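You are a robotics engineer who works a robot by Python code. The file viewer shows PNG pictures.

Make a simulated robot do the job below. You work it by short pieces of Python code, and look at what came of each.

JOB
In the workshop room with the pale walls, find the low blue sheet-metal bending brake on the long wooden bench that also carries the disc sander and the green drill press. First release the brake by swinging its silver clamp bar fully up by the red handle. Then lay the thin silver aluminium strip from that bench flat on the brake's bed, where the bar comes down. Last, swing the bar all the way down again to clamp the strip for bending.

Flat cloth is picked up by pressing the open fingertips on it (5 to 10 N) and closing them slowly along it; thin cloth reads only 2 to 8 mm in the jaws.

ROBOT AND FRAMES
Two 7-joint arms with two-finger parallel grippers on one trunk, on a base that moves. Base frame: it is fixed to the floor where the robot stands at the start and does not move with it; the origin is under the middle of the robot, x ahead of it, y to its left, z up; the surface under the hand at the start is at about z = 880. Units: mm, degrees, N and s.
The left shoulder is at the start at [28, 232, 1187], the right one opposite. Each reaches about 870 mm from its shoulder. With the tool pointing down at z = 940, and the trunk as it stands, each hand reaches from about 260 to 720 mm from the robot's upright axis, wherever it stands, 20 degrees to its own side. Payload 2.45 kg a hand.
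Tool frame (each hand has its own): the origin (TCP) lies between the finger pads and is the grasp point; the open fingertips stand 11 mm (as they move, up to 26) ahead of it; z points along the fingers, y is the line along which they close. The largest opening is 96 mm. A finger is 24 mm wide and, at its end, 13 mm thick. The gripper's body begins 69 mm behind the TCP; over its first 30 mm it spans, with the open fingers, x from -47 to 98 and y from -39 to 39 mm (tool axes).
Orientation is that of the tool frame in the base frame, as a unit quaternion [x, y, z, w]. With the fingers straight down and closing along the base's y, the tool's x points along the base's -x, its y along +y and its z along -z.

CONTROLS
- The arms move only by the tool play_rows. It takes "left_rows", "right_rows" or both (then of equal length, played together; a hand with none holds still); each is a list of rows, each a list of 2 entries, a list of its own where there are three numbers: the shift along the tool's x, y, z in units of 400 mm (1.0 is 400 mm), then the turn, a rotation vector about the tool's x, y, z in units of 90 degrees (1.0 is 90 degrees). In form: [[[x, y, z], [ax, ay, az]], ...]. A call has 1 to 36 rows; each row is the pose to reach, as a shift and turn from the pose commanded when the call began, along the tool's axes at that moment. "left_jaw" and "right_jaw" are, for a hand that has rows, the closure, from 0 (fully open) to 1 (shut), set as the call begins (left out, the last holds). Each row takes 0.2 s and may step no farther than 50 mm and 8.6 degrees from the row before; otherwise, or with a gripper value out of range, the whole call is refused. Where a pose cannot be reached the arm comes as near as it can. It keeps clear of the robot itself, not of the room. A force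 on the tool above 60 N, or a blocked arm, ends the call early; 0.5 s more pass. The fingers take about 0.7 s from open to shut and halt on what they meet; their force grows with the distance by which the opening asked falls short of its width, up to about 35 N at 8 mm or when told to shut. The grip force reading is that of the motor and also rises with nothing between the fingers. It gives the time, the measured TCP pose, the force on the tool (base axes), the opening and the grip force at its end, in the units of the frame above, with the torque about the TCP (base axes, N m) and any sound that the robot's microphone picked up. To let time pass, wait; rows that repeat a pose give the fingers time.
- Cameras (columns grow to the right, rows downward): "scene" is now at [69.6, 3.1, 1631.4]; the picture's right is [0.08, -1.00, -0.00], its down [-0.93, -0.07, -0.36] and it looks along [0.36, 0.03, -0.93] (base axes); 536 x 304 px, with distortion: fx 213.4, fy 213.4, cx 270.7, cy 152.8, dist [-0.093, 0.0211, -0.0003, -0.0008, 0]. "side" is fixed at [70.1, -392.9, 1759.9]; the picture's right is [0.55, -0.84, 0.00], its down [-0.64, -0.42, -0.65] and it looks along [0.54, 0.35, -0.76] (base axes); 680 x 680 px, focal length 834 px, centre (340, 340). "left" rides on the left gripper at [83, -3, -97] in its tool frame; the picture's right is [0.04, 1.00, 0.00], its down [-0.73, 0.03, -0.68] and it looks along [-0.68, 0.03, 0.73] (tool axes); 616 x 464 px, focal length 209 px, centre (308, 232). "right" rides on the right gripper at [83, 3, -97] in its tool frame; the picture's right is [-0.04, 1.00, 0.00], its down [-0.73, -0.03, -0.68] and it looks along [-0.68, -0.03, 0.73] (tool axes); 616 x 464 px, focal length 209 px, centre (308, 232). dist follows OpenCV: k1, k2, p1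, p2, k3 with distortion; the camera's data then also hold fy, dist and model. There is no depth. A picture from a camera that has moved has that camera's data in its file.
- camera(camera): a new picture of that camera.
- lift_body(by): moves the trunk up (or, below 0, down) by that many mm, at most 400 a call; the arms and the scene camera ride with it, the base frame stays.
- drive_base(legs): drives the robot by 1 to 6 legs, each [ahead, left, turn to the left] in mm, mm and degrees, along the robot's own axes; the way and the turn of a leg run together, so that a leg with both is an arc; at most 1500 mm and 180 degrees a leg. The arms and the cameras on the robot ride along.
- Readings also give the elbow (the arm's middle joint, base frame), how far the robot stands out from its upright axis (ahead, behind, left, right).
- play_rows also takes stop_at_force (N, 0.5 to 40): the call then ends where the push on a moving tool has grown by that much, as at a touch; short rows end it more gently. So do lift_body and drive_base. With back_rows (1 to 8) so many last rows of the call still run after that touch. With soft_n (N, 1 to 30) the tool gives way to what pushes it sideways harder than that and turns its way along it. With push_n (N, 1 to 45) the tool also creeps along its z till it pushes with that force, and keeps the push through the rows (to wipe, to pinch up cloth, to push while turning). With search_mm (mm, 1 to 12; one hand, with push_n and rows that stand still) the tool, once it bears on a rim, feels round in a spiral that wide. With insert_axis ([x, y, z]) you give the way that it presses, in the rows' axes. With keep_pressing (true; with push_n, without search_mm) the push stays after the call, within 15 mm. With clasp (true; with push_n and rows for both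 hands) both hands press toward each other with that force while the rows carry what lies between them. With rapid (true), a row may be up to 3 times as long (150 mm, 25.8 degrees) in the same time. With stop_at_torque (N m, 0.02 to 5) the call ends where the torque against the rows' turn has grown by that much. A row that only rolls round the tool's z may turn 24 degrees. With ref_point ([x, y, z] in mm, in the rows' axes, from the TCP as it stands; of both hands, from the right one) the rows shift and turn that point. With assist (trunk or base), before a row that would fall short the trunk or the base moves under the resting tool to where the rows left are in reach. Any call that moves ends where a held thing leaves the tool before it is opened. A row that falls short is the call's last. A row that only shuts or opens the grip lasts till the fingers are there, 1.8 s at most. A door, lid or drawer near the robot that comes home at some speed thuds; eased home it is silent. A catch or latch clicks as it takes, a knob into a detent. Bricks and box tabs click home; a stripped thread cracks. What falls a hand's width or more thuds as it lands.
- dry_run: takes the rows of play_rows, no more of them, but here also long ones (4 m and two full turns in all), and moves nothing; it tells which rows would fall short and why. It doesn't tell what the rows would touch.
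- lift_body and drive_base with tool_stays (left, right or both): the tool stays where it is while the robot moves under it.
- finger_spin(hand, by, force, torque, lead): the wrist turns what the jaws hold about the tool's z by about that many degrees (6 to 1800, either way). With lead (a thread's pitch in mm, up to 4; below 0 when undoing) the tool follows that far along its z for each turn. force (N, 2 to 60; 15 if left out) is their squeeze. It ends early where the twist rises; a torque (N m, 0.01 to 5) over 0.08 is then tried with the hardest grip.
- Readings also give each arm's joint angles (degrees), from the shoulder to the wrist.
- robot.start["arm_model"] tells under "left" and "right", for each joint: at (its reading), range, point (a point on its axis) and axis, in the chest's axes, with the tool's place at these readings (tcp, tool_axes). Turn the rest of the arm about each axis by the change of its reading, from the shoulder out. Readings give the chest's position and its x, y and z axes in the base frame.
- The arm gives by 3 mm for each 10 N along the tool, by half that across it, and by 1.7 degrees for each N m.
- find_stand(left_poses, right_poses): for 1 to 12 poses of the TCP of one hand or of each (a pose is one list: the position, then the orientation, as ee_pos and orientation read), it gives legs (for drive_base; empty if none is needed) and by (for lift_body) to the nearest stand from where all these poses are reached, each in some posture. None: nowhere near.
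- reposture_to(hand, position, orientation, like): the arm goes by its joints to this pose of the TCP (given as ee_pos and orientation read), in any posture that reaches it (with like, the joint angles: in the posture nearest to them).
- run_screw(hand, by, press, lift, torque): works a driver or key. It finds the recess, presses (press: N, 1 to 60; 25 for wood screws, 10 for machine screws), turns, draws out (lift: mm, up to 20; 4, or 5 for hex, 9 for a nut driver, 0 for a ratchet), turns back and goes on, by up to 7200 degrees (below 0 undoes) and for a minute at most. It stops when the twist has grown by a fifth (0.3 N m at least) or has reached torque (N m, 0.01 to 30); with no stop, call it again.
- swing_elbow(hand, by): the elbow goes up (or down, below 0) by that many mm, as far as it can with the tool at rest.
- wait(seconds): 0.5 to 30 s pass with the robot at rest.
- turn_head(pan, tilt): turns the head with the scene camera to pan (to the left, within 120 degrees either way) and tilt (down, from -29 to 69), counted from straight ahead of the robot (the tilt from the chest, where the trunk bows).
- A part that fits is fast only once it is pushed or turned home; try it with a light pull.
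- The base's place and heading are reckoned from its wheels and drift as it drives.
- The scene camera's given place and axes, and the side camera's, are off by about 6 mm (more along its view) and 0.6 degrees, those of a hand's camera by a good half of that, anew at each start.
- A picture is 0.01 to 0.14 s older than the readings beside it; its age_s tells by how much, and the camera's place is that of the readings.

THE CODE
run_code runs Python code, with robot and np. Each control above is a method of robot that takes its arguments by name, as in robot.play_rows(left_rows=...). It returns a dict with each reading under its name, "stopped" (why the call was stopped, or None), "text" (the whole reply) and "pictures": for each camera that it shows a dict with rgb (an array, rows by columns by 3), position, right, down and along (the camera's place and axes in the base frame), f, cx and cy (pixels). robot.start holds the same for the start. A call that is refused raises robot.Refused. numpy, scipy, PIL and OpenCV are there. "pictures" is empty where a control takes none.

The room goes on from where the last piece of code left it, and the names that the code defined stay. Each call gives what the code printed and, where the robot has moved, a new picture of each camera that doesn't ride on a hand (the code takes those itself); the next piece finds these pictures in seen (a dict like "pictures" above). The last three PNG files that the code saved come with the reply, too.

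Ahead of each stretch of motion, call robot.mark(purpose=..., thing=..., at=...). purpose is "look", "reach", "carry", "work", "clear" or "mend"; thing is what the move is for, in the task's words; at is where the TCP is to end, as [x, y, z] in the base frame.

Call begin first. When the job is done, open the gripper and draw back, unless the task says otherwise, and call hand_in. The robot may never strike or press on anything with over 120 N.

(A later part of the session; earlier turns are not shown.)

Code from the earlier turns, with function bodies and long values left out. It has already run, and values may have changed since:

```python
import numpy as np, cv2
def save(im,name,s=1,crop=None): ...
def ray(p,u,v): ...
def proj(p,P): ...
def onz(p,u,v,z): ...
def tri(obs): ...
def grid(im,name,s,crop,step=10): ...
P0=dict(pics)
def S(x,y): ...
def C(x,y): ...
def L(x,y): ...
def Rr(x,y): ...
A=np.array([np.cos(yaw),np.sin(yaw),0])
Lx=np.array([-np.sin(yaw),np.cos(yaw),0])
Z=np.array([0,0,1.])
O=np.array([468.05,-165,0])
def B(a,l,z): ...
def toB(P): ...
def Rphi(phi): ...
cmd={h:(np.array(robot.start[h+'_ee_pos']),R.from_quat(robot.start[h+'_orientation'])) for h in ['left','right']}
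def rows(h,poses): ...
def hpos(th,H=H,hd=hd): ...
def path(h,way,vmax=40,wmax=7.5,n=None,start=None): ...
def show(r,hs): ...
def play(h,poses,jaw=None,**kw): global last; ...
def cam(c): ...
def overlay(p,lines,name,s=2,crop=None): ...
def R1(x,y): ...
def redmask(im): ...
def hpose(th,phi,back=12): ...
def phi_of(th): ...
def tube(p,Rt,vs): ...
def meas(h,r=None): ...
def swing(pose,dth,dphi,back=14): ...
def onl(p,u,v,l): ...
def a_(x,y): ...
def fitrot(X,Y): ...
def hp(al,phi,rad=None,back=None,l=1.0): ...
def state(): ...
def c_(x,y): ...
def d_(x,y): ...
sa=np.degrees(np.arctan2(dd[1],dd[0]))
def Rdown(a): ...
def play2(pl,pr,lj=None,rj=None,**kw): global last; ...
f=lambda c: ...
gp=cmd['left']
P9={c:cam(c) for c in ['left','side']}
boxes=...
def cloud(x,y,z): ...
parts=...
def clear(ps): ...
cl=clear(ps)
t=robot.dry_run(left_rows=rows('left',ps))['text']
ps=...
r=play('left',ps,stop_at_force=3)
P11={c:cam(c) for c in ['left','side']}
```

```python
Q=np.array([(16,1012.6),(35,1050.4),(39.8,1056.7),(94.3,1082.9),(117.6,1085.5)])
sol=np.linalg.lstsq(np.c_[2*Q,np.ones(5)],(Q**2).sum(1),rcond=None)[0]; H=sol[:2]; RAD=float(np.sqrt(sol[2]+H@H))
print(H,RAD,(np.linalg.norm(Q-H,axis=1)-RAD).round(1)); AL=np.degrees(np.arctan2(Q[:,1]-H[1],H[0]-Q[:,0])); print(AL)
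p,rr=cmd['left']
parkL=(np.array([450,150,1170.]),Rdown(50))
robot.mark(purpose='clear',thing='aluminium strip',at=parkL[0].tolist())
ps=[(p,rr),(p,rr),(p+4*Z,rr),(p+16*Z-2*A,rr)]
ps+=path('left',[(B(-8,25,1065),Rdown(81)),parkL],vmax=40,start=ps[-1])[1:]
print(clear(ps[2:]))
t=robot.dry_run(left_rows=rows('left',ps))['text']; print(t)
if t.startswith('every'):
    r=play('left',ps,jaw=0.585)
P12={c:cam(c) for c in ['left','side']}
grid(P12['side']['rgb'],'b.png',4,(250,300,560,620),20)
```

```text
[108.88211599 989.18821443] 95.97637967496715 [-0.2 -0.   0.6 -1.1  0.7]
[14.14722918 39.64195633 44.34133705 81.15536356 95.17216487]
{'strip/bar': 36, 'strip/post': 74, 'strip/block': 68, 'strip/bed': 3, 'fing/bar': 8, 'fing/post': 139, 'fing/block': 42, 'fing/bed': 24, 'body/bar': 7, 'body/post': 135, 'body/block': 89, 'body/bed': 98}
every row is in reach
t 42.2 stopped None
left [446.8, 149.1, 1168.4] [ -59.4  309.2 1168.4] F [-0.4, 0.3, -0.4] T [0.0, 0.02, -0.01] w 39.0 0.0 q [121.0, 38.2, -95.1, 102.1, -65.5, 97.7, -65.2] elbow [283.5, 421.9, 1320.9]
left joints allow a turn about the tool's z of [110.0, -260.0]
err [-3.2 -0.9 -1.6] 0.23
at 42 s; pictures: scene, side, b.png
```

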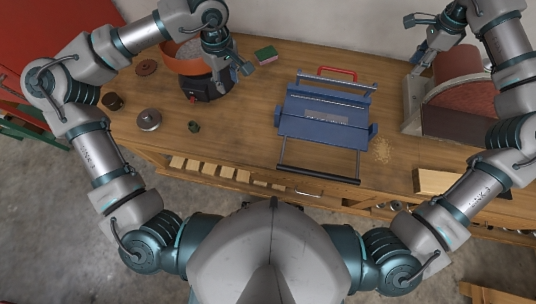

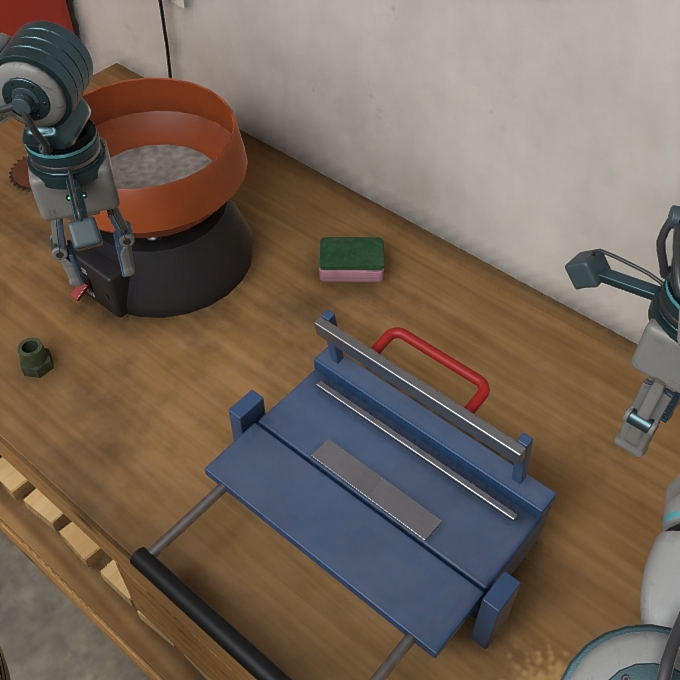

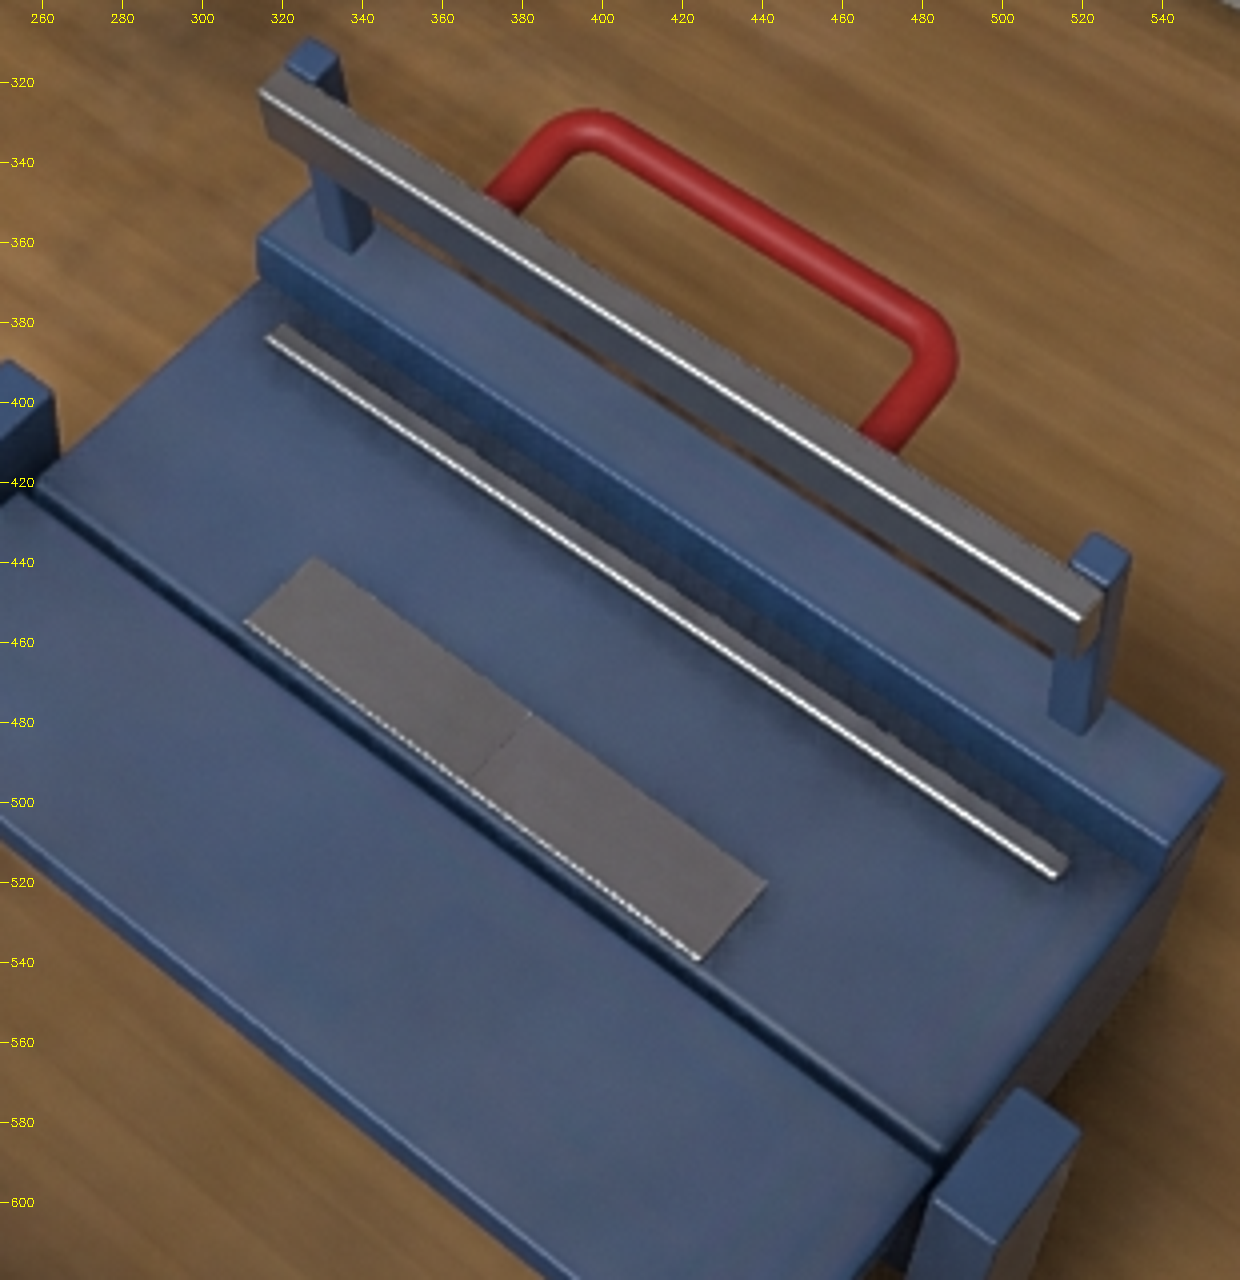

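```python
BK=9
g=hp(95.0,17,96.3,BK,l=0)
robot.mark(purpose='reach',thing='red handle of the clamp bar',at=g[0].tolist())
ps=path('right',[hp(95,14,96.3,72,l=-25),hp(95,17,96.3,40,l=0),g],vmax=32)
print([toB(p).tolist() for p,_ in ps])
t=robot.dry_run(right_rows=rows('right',ps))['text']; print(t)
if t.startswith('every'):
    r=play('right',ps,jaw=0.69)
P13={c:cam(c) for c in ['right','left']}
grid(P13['right']['rgb'],'a.png',2,(0,0,616,464),50)
print(tube(P13['right'],meas('right')[1],range(140,190,8))); state()
```

```text
[[118.6, -194.4, 1184.9], [124.8, -164.7, 1183.8], [130.8, -130.6, 1180.9], [134.6, -99.5, 1176.4], [136.5, -71.3, 1170.4], [136.4, -45.6, 1162.9], [134.3, -22.3, 1153.6], [129.8, -1.2, 1128.9], [124.5, 0.4, 1106.2], [119.9, 0.0, 1093.7]]
every row is in reach
t 45.3 stopped None
right [586.8, -180.9, 1096.2] [ 119.8   -1.3 1096.2] F [0.4, -0.9, 0.7] T [-0.01, 0.04, 0.04] w 30.2 0.1 q [108.5, 19.4, -105.1, 50.1, -61.5, 106.1, -52.1] elbow [352.0, -317.3, 1271.7]
right joints allow a turn about the tool's z of [230.0, -120.0]
err [-0.3 -1.3  2.5] 0.39
[ 7.4  8.3  8.5  8.6  8.7  9.4 11.1]
handle [ 117.1   -1.3 1087.6] alpha 94.8 r 98.8 Ft 0.4 Fr 0.7
at 45 s; pictures: scene, side, a.png
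```

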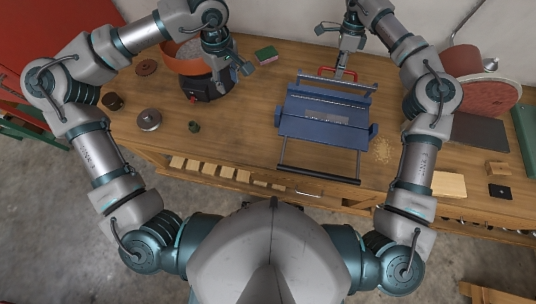

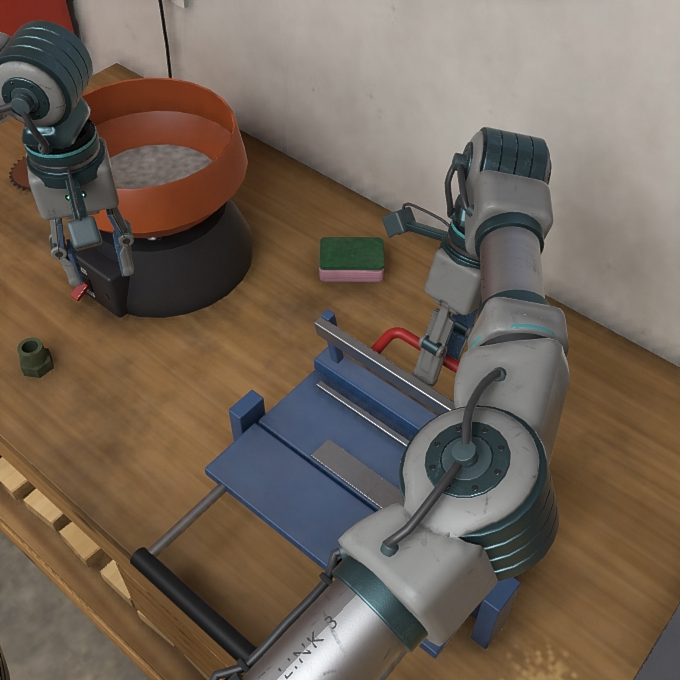

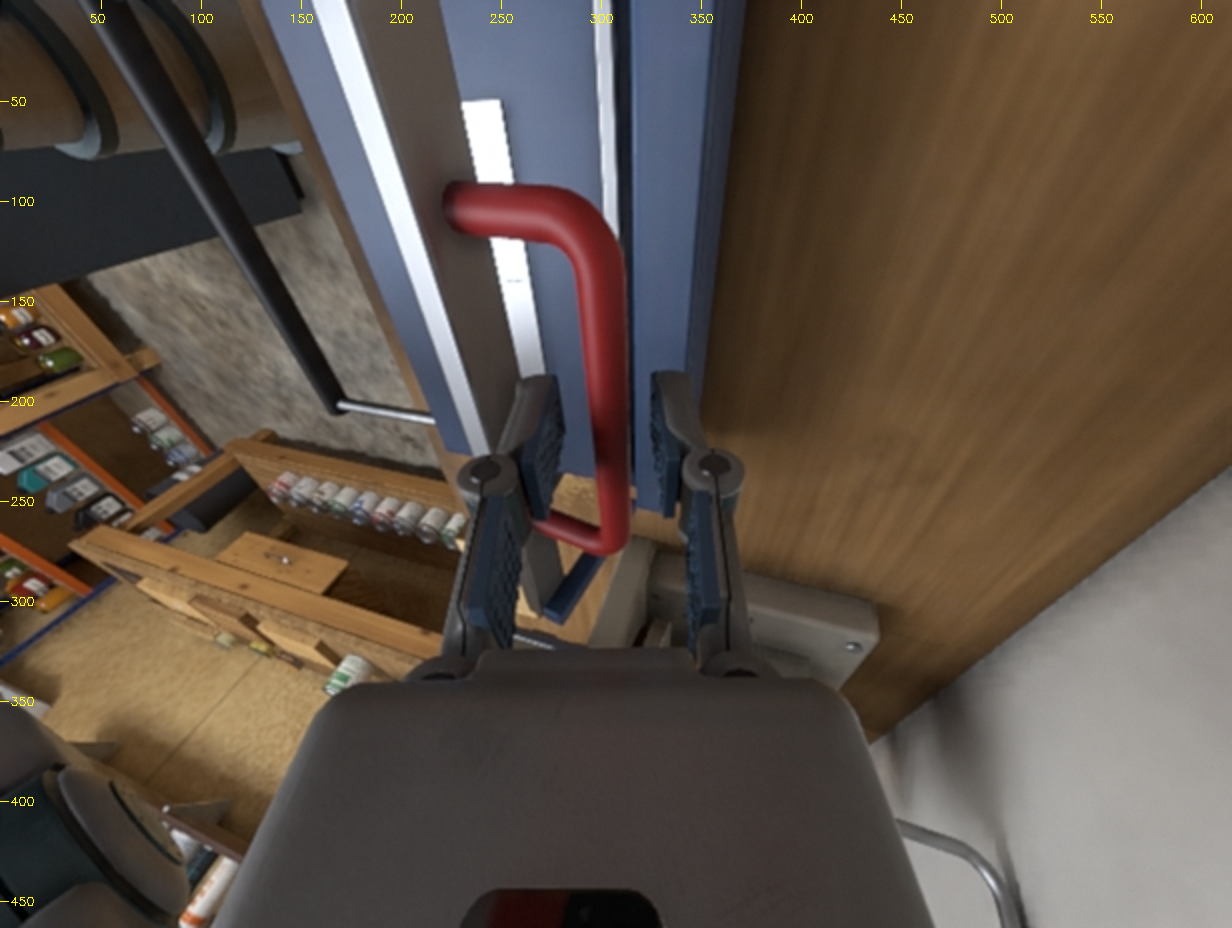

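```python
r=play('right',[g],jaw=1.0)
def phd(a): return 17-43*(np.clip((95-a)/85,0,1))**1.35
if 9<r['right_gripper_width']<14:
    robot.mark(purpose='work',thing='clamp bar, swung down by the red handle',at=hp(14,-26,96,BK,0)[0].tolist())
    als=np.r_[93.5,91,np.arange(87.5,20,-3.5),18,16]
    ps=[hp(a,phd(a),96,BK,0) for a in als]
    t=robot.dry_run(right_rows=rows('right',ps))['text']; print(t)
    r=play('right',ps); state()
P14={c:cam(c) for c in ['right','left']}
grid(P14['right']['rgb'],'a.png',2,(0,0,616,464),50)
grid(P14['left']['rgb'],'b.png',2,(0,0,616,464),50)
print(tube(P14['right'],meas('right')[1],range(140,190,8)))
```

```text
t 46.1 stopped None
right [587.3, -181.4, 1093.6] [ 120.4   -1.7 1093.6] F [2.9, -0.6, 0.0] T [0.04, 0.01, -0.09] w 11.2 34.2 q [108.4, 19.3, -105.1, 50.0, -61.5, 106.0, -51.9] elbow [348.2, -319.6, 1271.2]
left_mean force [0.1, 0.28, -0.23]
right_mean force [1.23, -0.16, -0.43]
right joints allow a turn about the tool's z of [230.0, -120.0]
err [ 0.2 -1.8 -0.1] 0.49
every row is in reach
t 51.5 stopped None
right [484.6, -167.8, 1029.7] [ 1.6800e+01 -8.0000e-01  1.0297e+03] F [14.0, -1.2, 13.1] T [0.12, -0.23, 0.1] w 11.2 34.1 q [115.9, 43.5, -111.4, 120.7, -100.8, 74.2, -4.4] elbow [276.2, -448.3, 1284.9]
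right joints allow a turn about the tool's z of [180.0, -170.0]
err [ 3.4 -1.2  5.7] 0.71
handle [ 2.0200e+01 -7.0000e-01  1.0214e+03] alpha 20.0 r 94.4 Ft 17.1 Fr -8.7
[8.4 7.6 8.6 7.6 7.5 7.1 4.3]
at 51 s; pictures: scene, side, a.png, b.png
```

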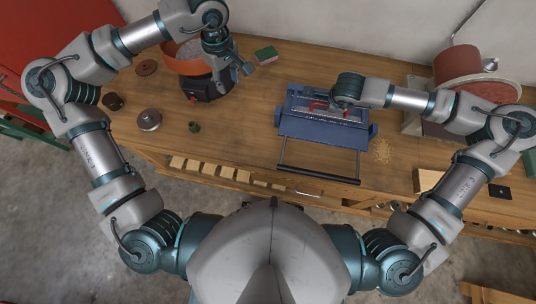

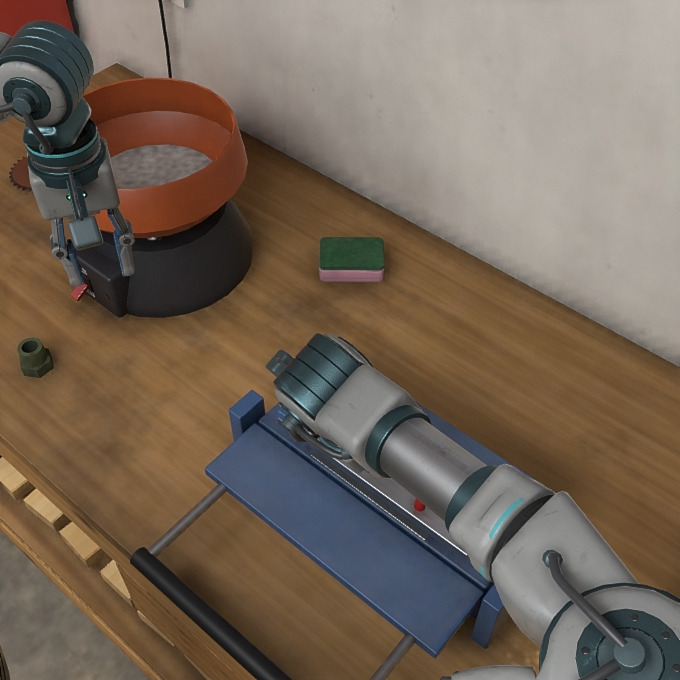

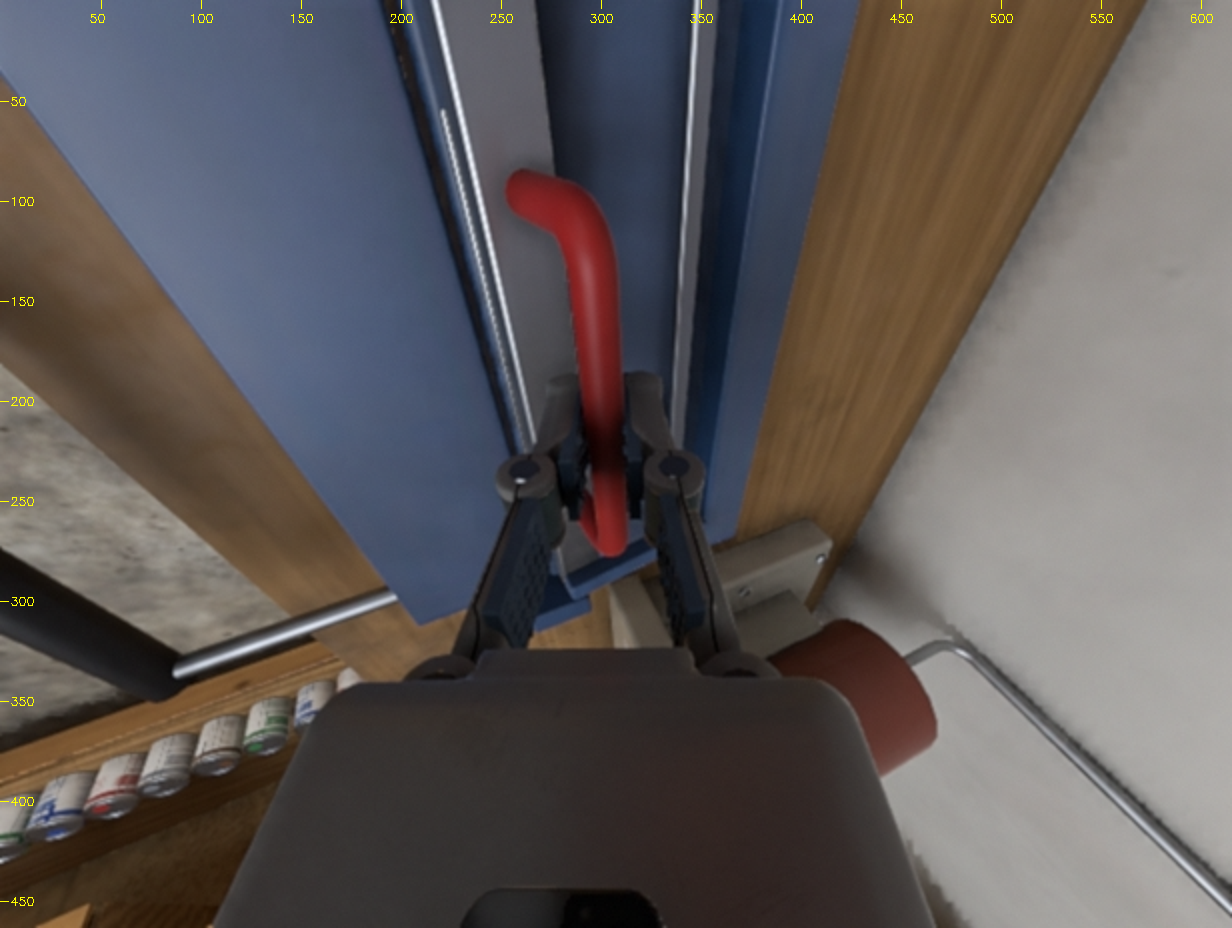

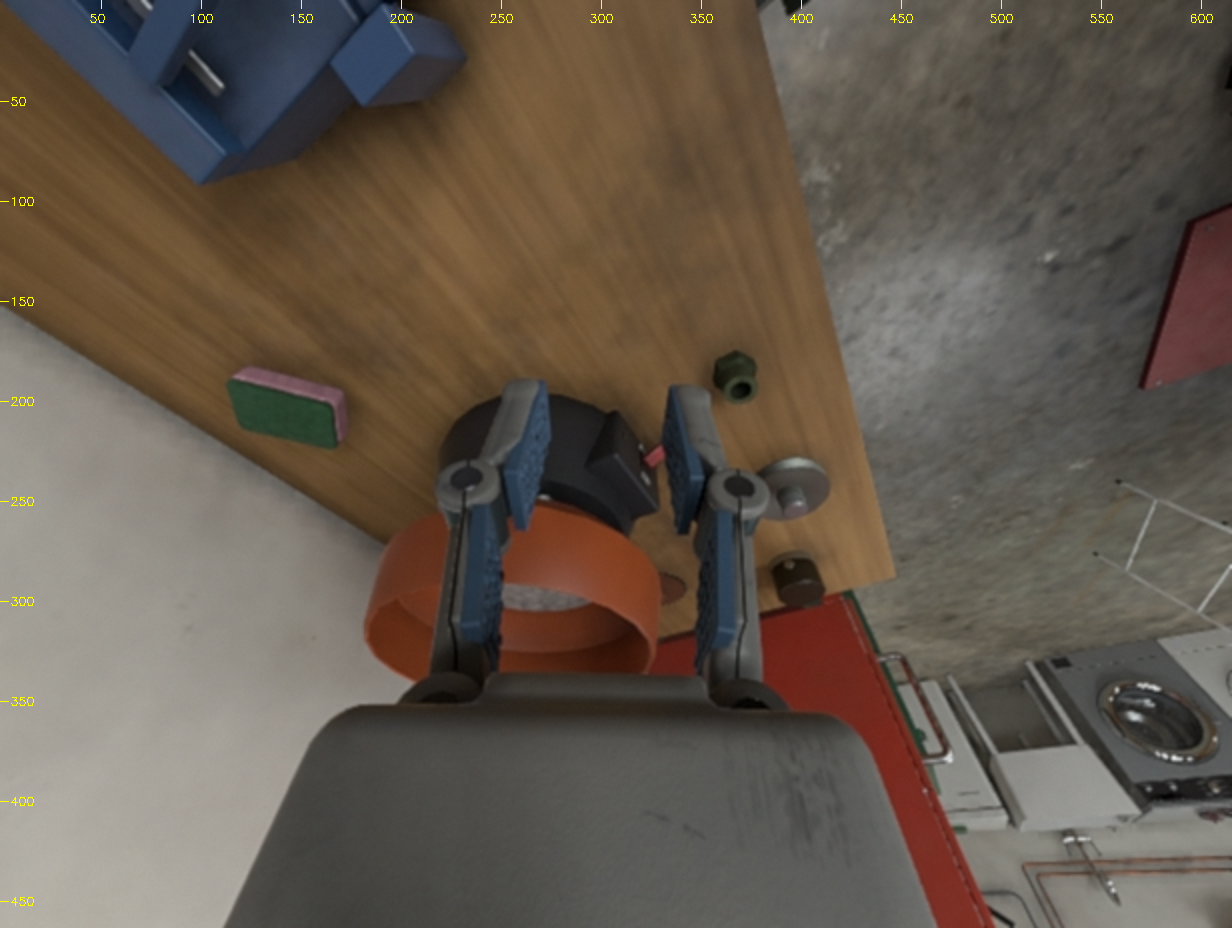

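```python
ps=[hp(a,max(phd(16)-(16-a)*0.9,-27.5),95,BK,0) for a in np.arange(14.8,0,-1.2)]
r=play('right',ps,stop_at_force=18); state()
P15={c:cam(c) for c in ['right','left','side']}
grid(P15['right']['rgb'],'a.png',2,(0,0,616,464),50)
print(tube(P15['right'],meas('right')[1],range(140,190,8)))
p,rr=meas('right'); print(np.degrees(np.arctan2(-rr.apply([0,0,1])@A,-rr.apply([0,0,1])[2])))
```

```text
t 54.1 stopped stopped in row 11 (right hand): the force on the tool changed by as much as was asked; the commanded pose now lies on the row's line, as far along as the tool got
right [479.7, -167.7, 1020.0] [  11.9   -1.3 1020. ] F [1.6, -0.6, 1.9] T [-0.07, -0.19, 0.03] w 11.2 34.5 q [114.5, 44.0, -112.7, 125.3, -110.6, 74.0, 2.2] elbow [281.9, -451.2, 1278.5]
right joints allow a turn about the tool's z of [180.0, -180.0]
stopped in row 11 (right hand) the force on the tool changed by as much as was asked; the commanded pose now lies on the row's line, as far along as the tool got
err [ 2.  -1.5 22.2] 1.3
handle [  16.2   -1.2 1012.1] alpha 13.9 r 95.5 Ft 2.2 Fr -1.2
[8.2 7.4 7.5 7.8 7.2 6.6 4.6]
-28.693532568343272
at 54 s; pictures: scene, side, a.png
```

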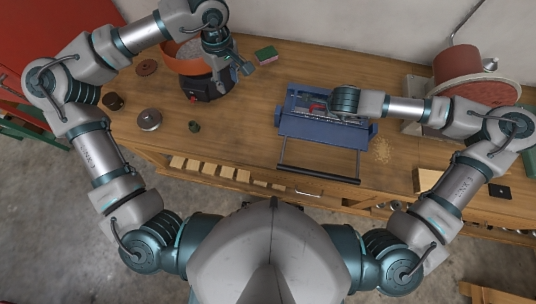

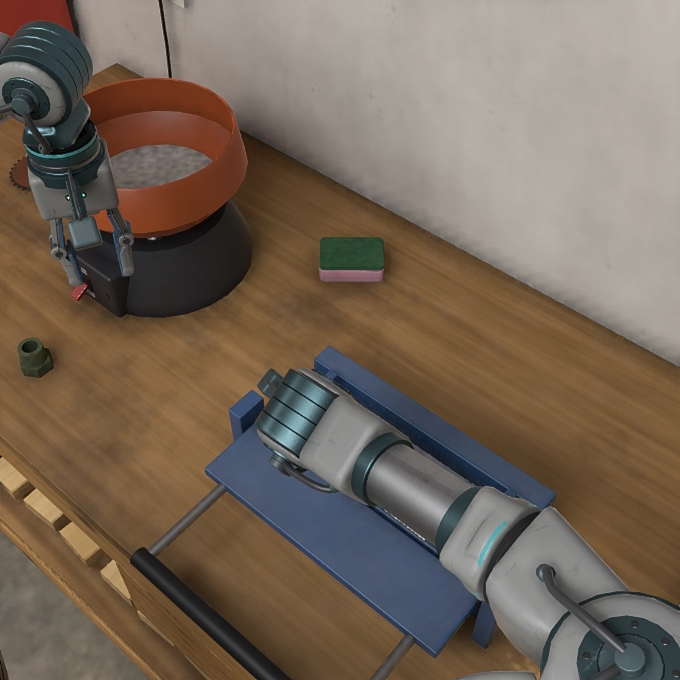

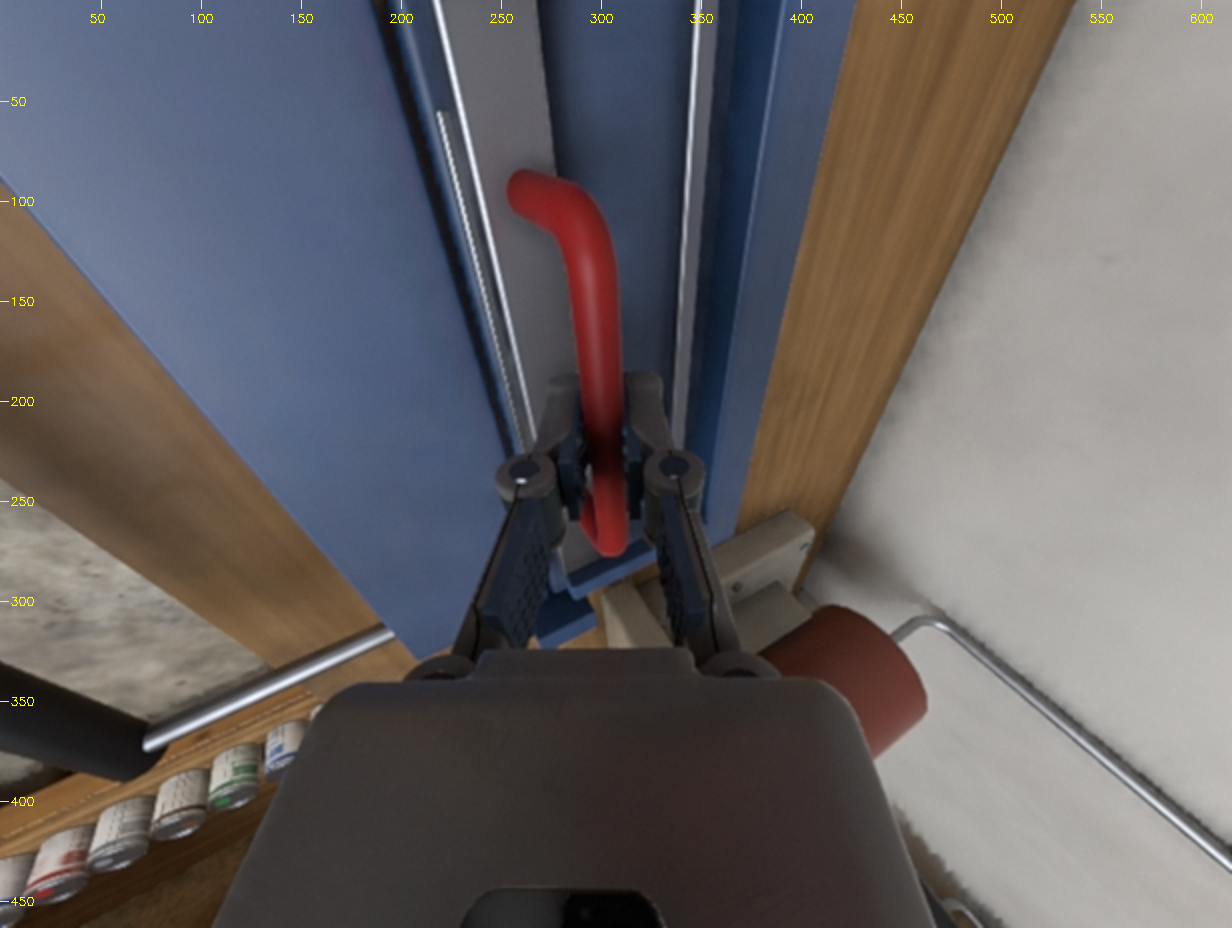

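```python
p,rr=cmd['right']; zt=rr.apply([0,0,1])
endR=(B(85,-200,1195),Rphi(-3))
robot.mark(purpose='clear',thing='red handle of the clamp bar',at=endR[0].tolist())
r=play('right',[(p,rr),(p,rr),(p,rr),(p-8*zt,rr),(p-28*zt,rr),(p-55*zt+5*A,Rphi(-26))],jaw=0.63)
pr=path('right',[(B(5,-45,1135),Rphi(-19)),endR],vmax=40)
pl=[cmd['left']]*len(pr)
t=robot.dry_run(right_rows=rows('right',pr))['text']; print(t)
if t.startswith('every') and not r['stopped']:
    r=play2(pl,pr,lj=0.0,rj=0.0)
P16={c:cam(c) for c in ['side','scene']}
a=P0['side']['rgb'][330:620,200:570]; b=P16['side']['rgb'][330:620,200:570]
save(np.concatenate([a,b],0),'a.png',2.5)
grid(P16['side']['rgb'],'b.png',10,(260,335,370,460))
save(np.clip(np.abs(P0['side']['rgb'].astype(int)-P16['side']['rgb'])*3,0,255).astype(np.uint8),'c.png',1.5)
```

```text
t 56.6 stopped None
right [460.1, -165.5, 1066.0] [  -7.8   -1.5 1066. ] F [0.1, -0.3, -0.1] T [0.02, 0.01, 0.02] w 35.2 0.1 q [119.3, 44.8, -108.2, 126.2, -100.1, 78.7, -1.0] elbow [265.8, -454.6, 1301.8]
right joints allow a turn about the tool's z of [170.0, -170.0]
err [ 1.7 -0.1 -2.2] 0.16
every row is in reach
left err [-2.7  0.5 -1.5] 0.33
right err [ 2.   1.6 -2.1] 0.12
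t 59.2 stopped None
left [447.3, 150.5, 1168.5] [ -59.   310.6 1168.5] F [-0.2, 0.6, 0.1] T [-0.01, 0.0, -0.01] w 95.9 0.2 q [120.8, 38.2, -95.2, 101.9, -65.6, 97.8, -65.3] elbow [286.9, 420.4, 1322.6]
right [530.0, -372.3, 1192.9] [  86.8 -198.2 1192.9] F [0.7, -0.6, -0.1] T [0.02, -0.02, -0.02] w 95.9 0.1 q [125.2, 51.6, -104.5, 78.8, -74.0, 102.7, -56.4] elbow [230.9, -482.7, 1314.0]
left joints allow a turn about the tool's z of [110.0, -260.0]
right joints allow a turn about the tool's z of [230.0, -110.0]
at 59 s; pictures: scene, side, a.png, b.png, c.png
```

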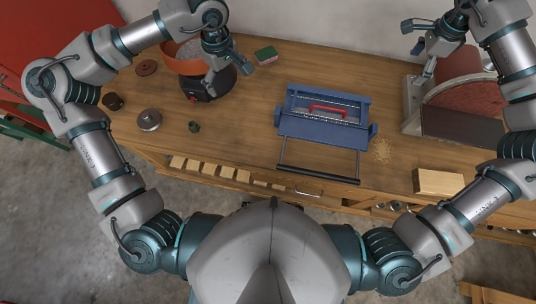

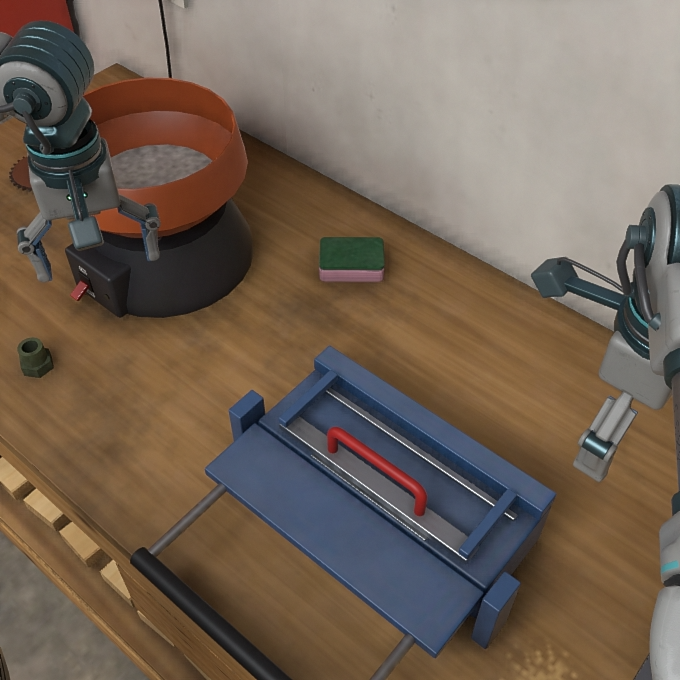

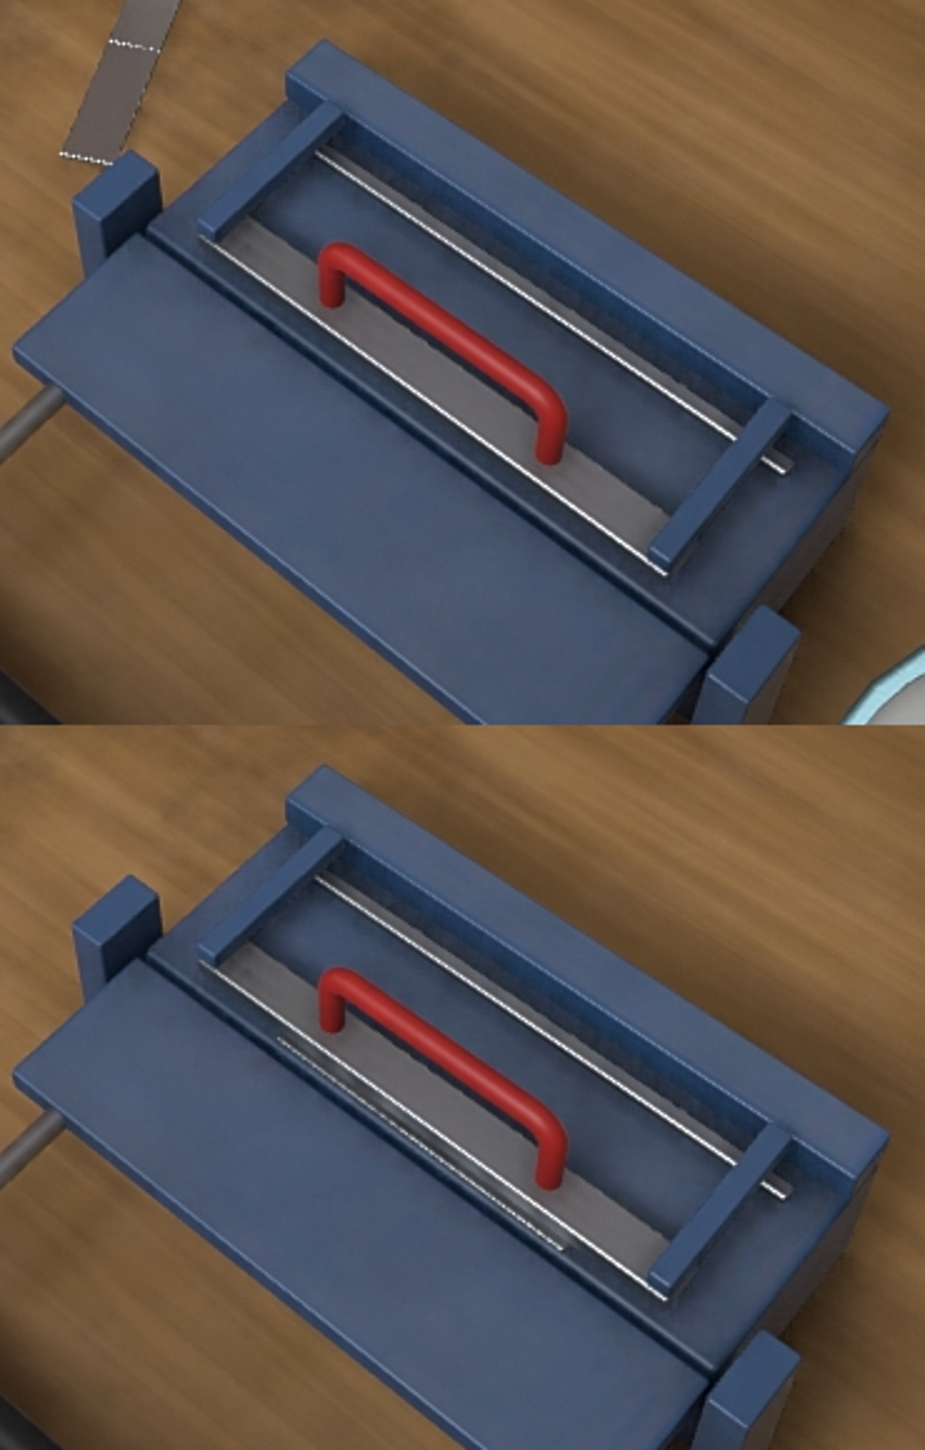

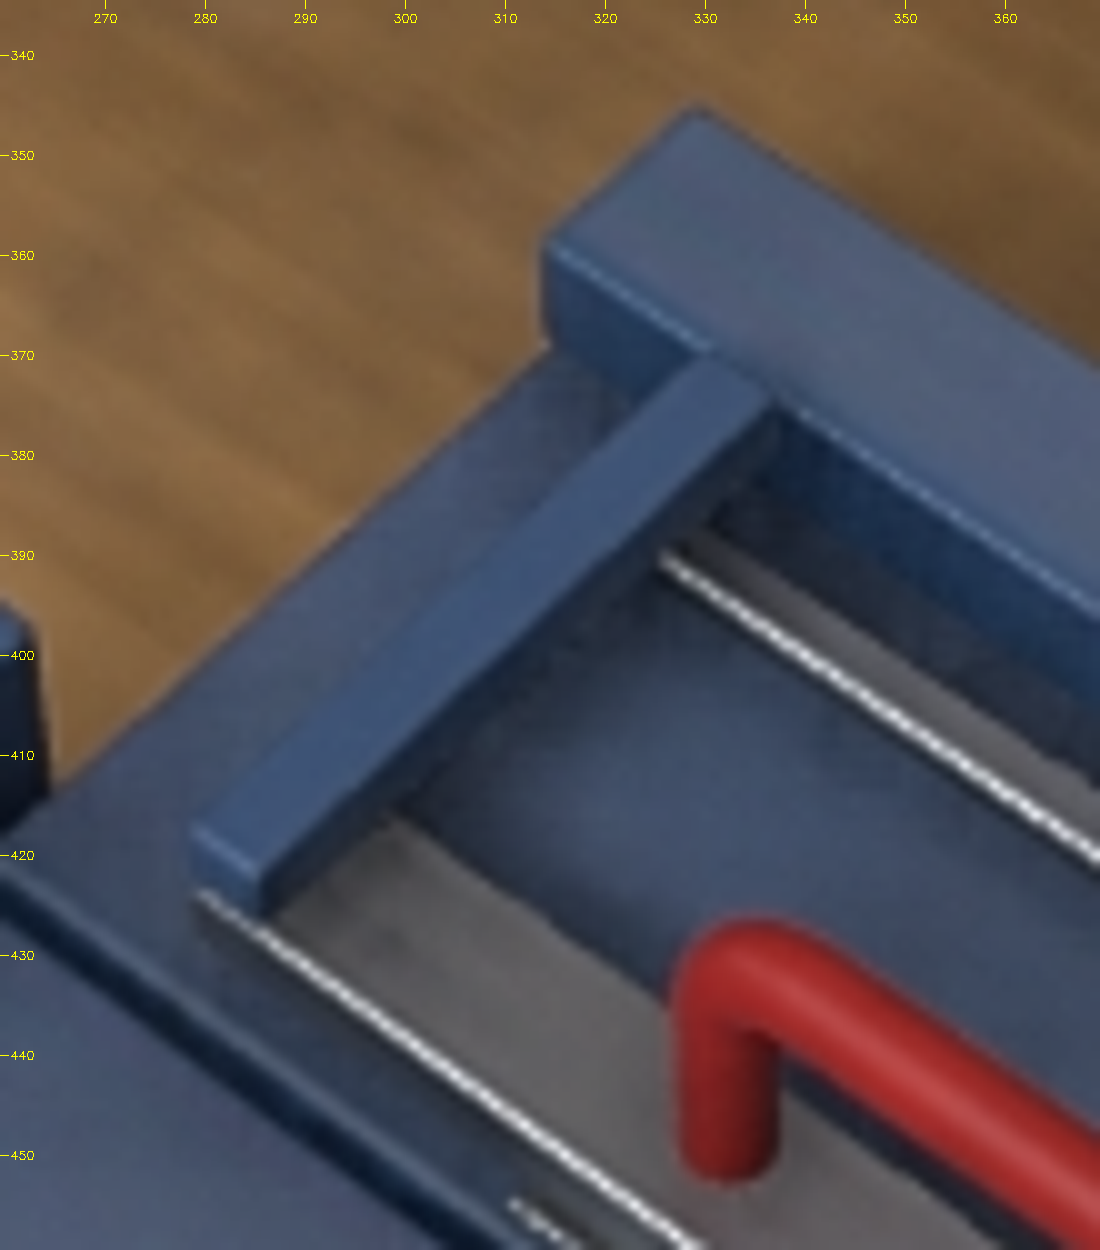

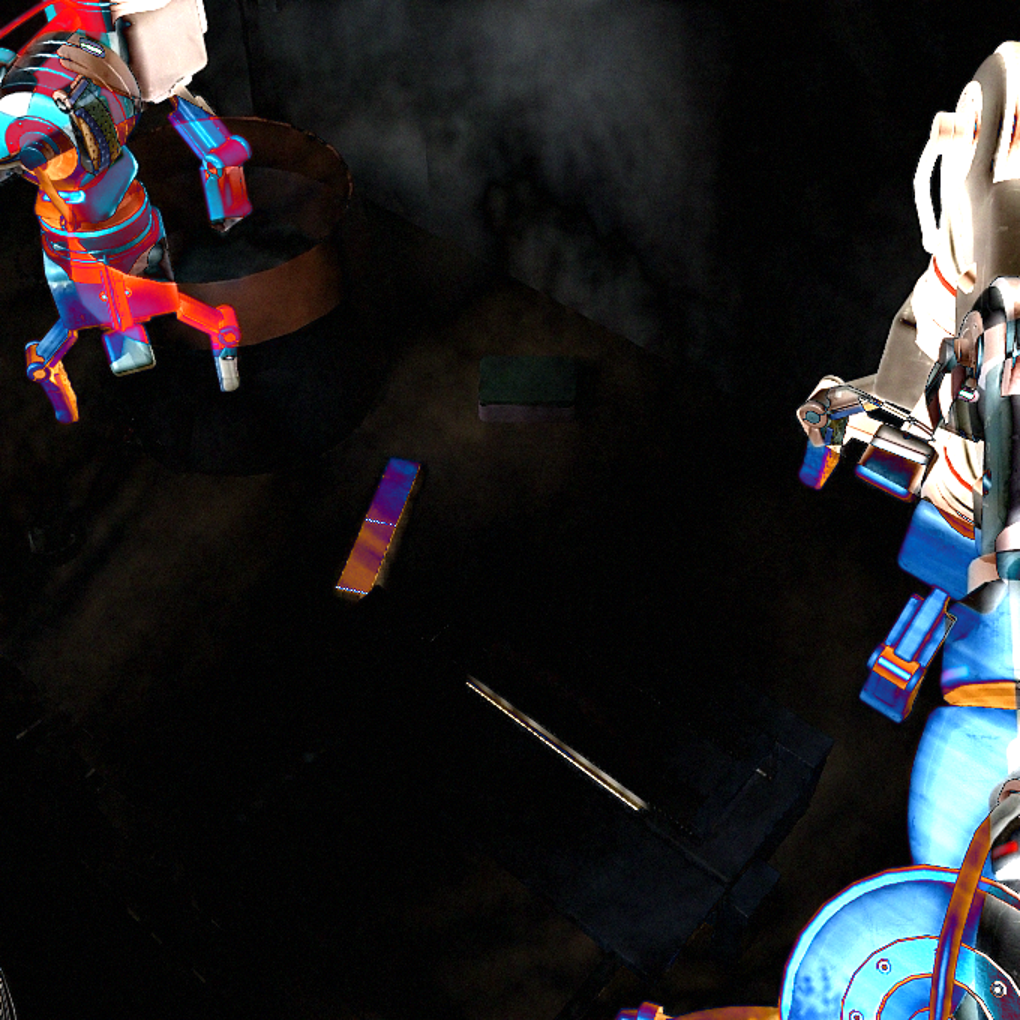

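Request:
hand_in()

```text
Handed in.
```

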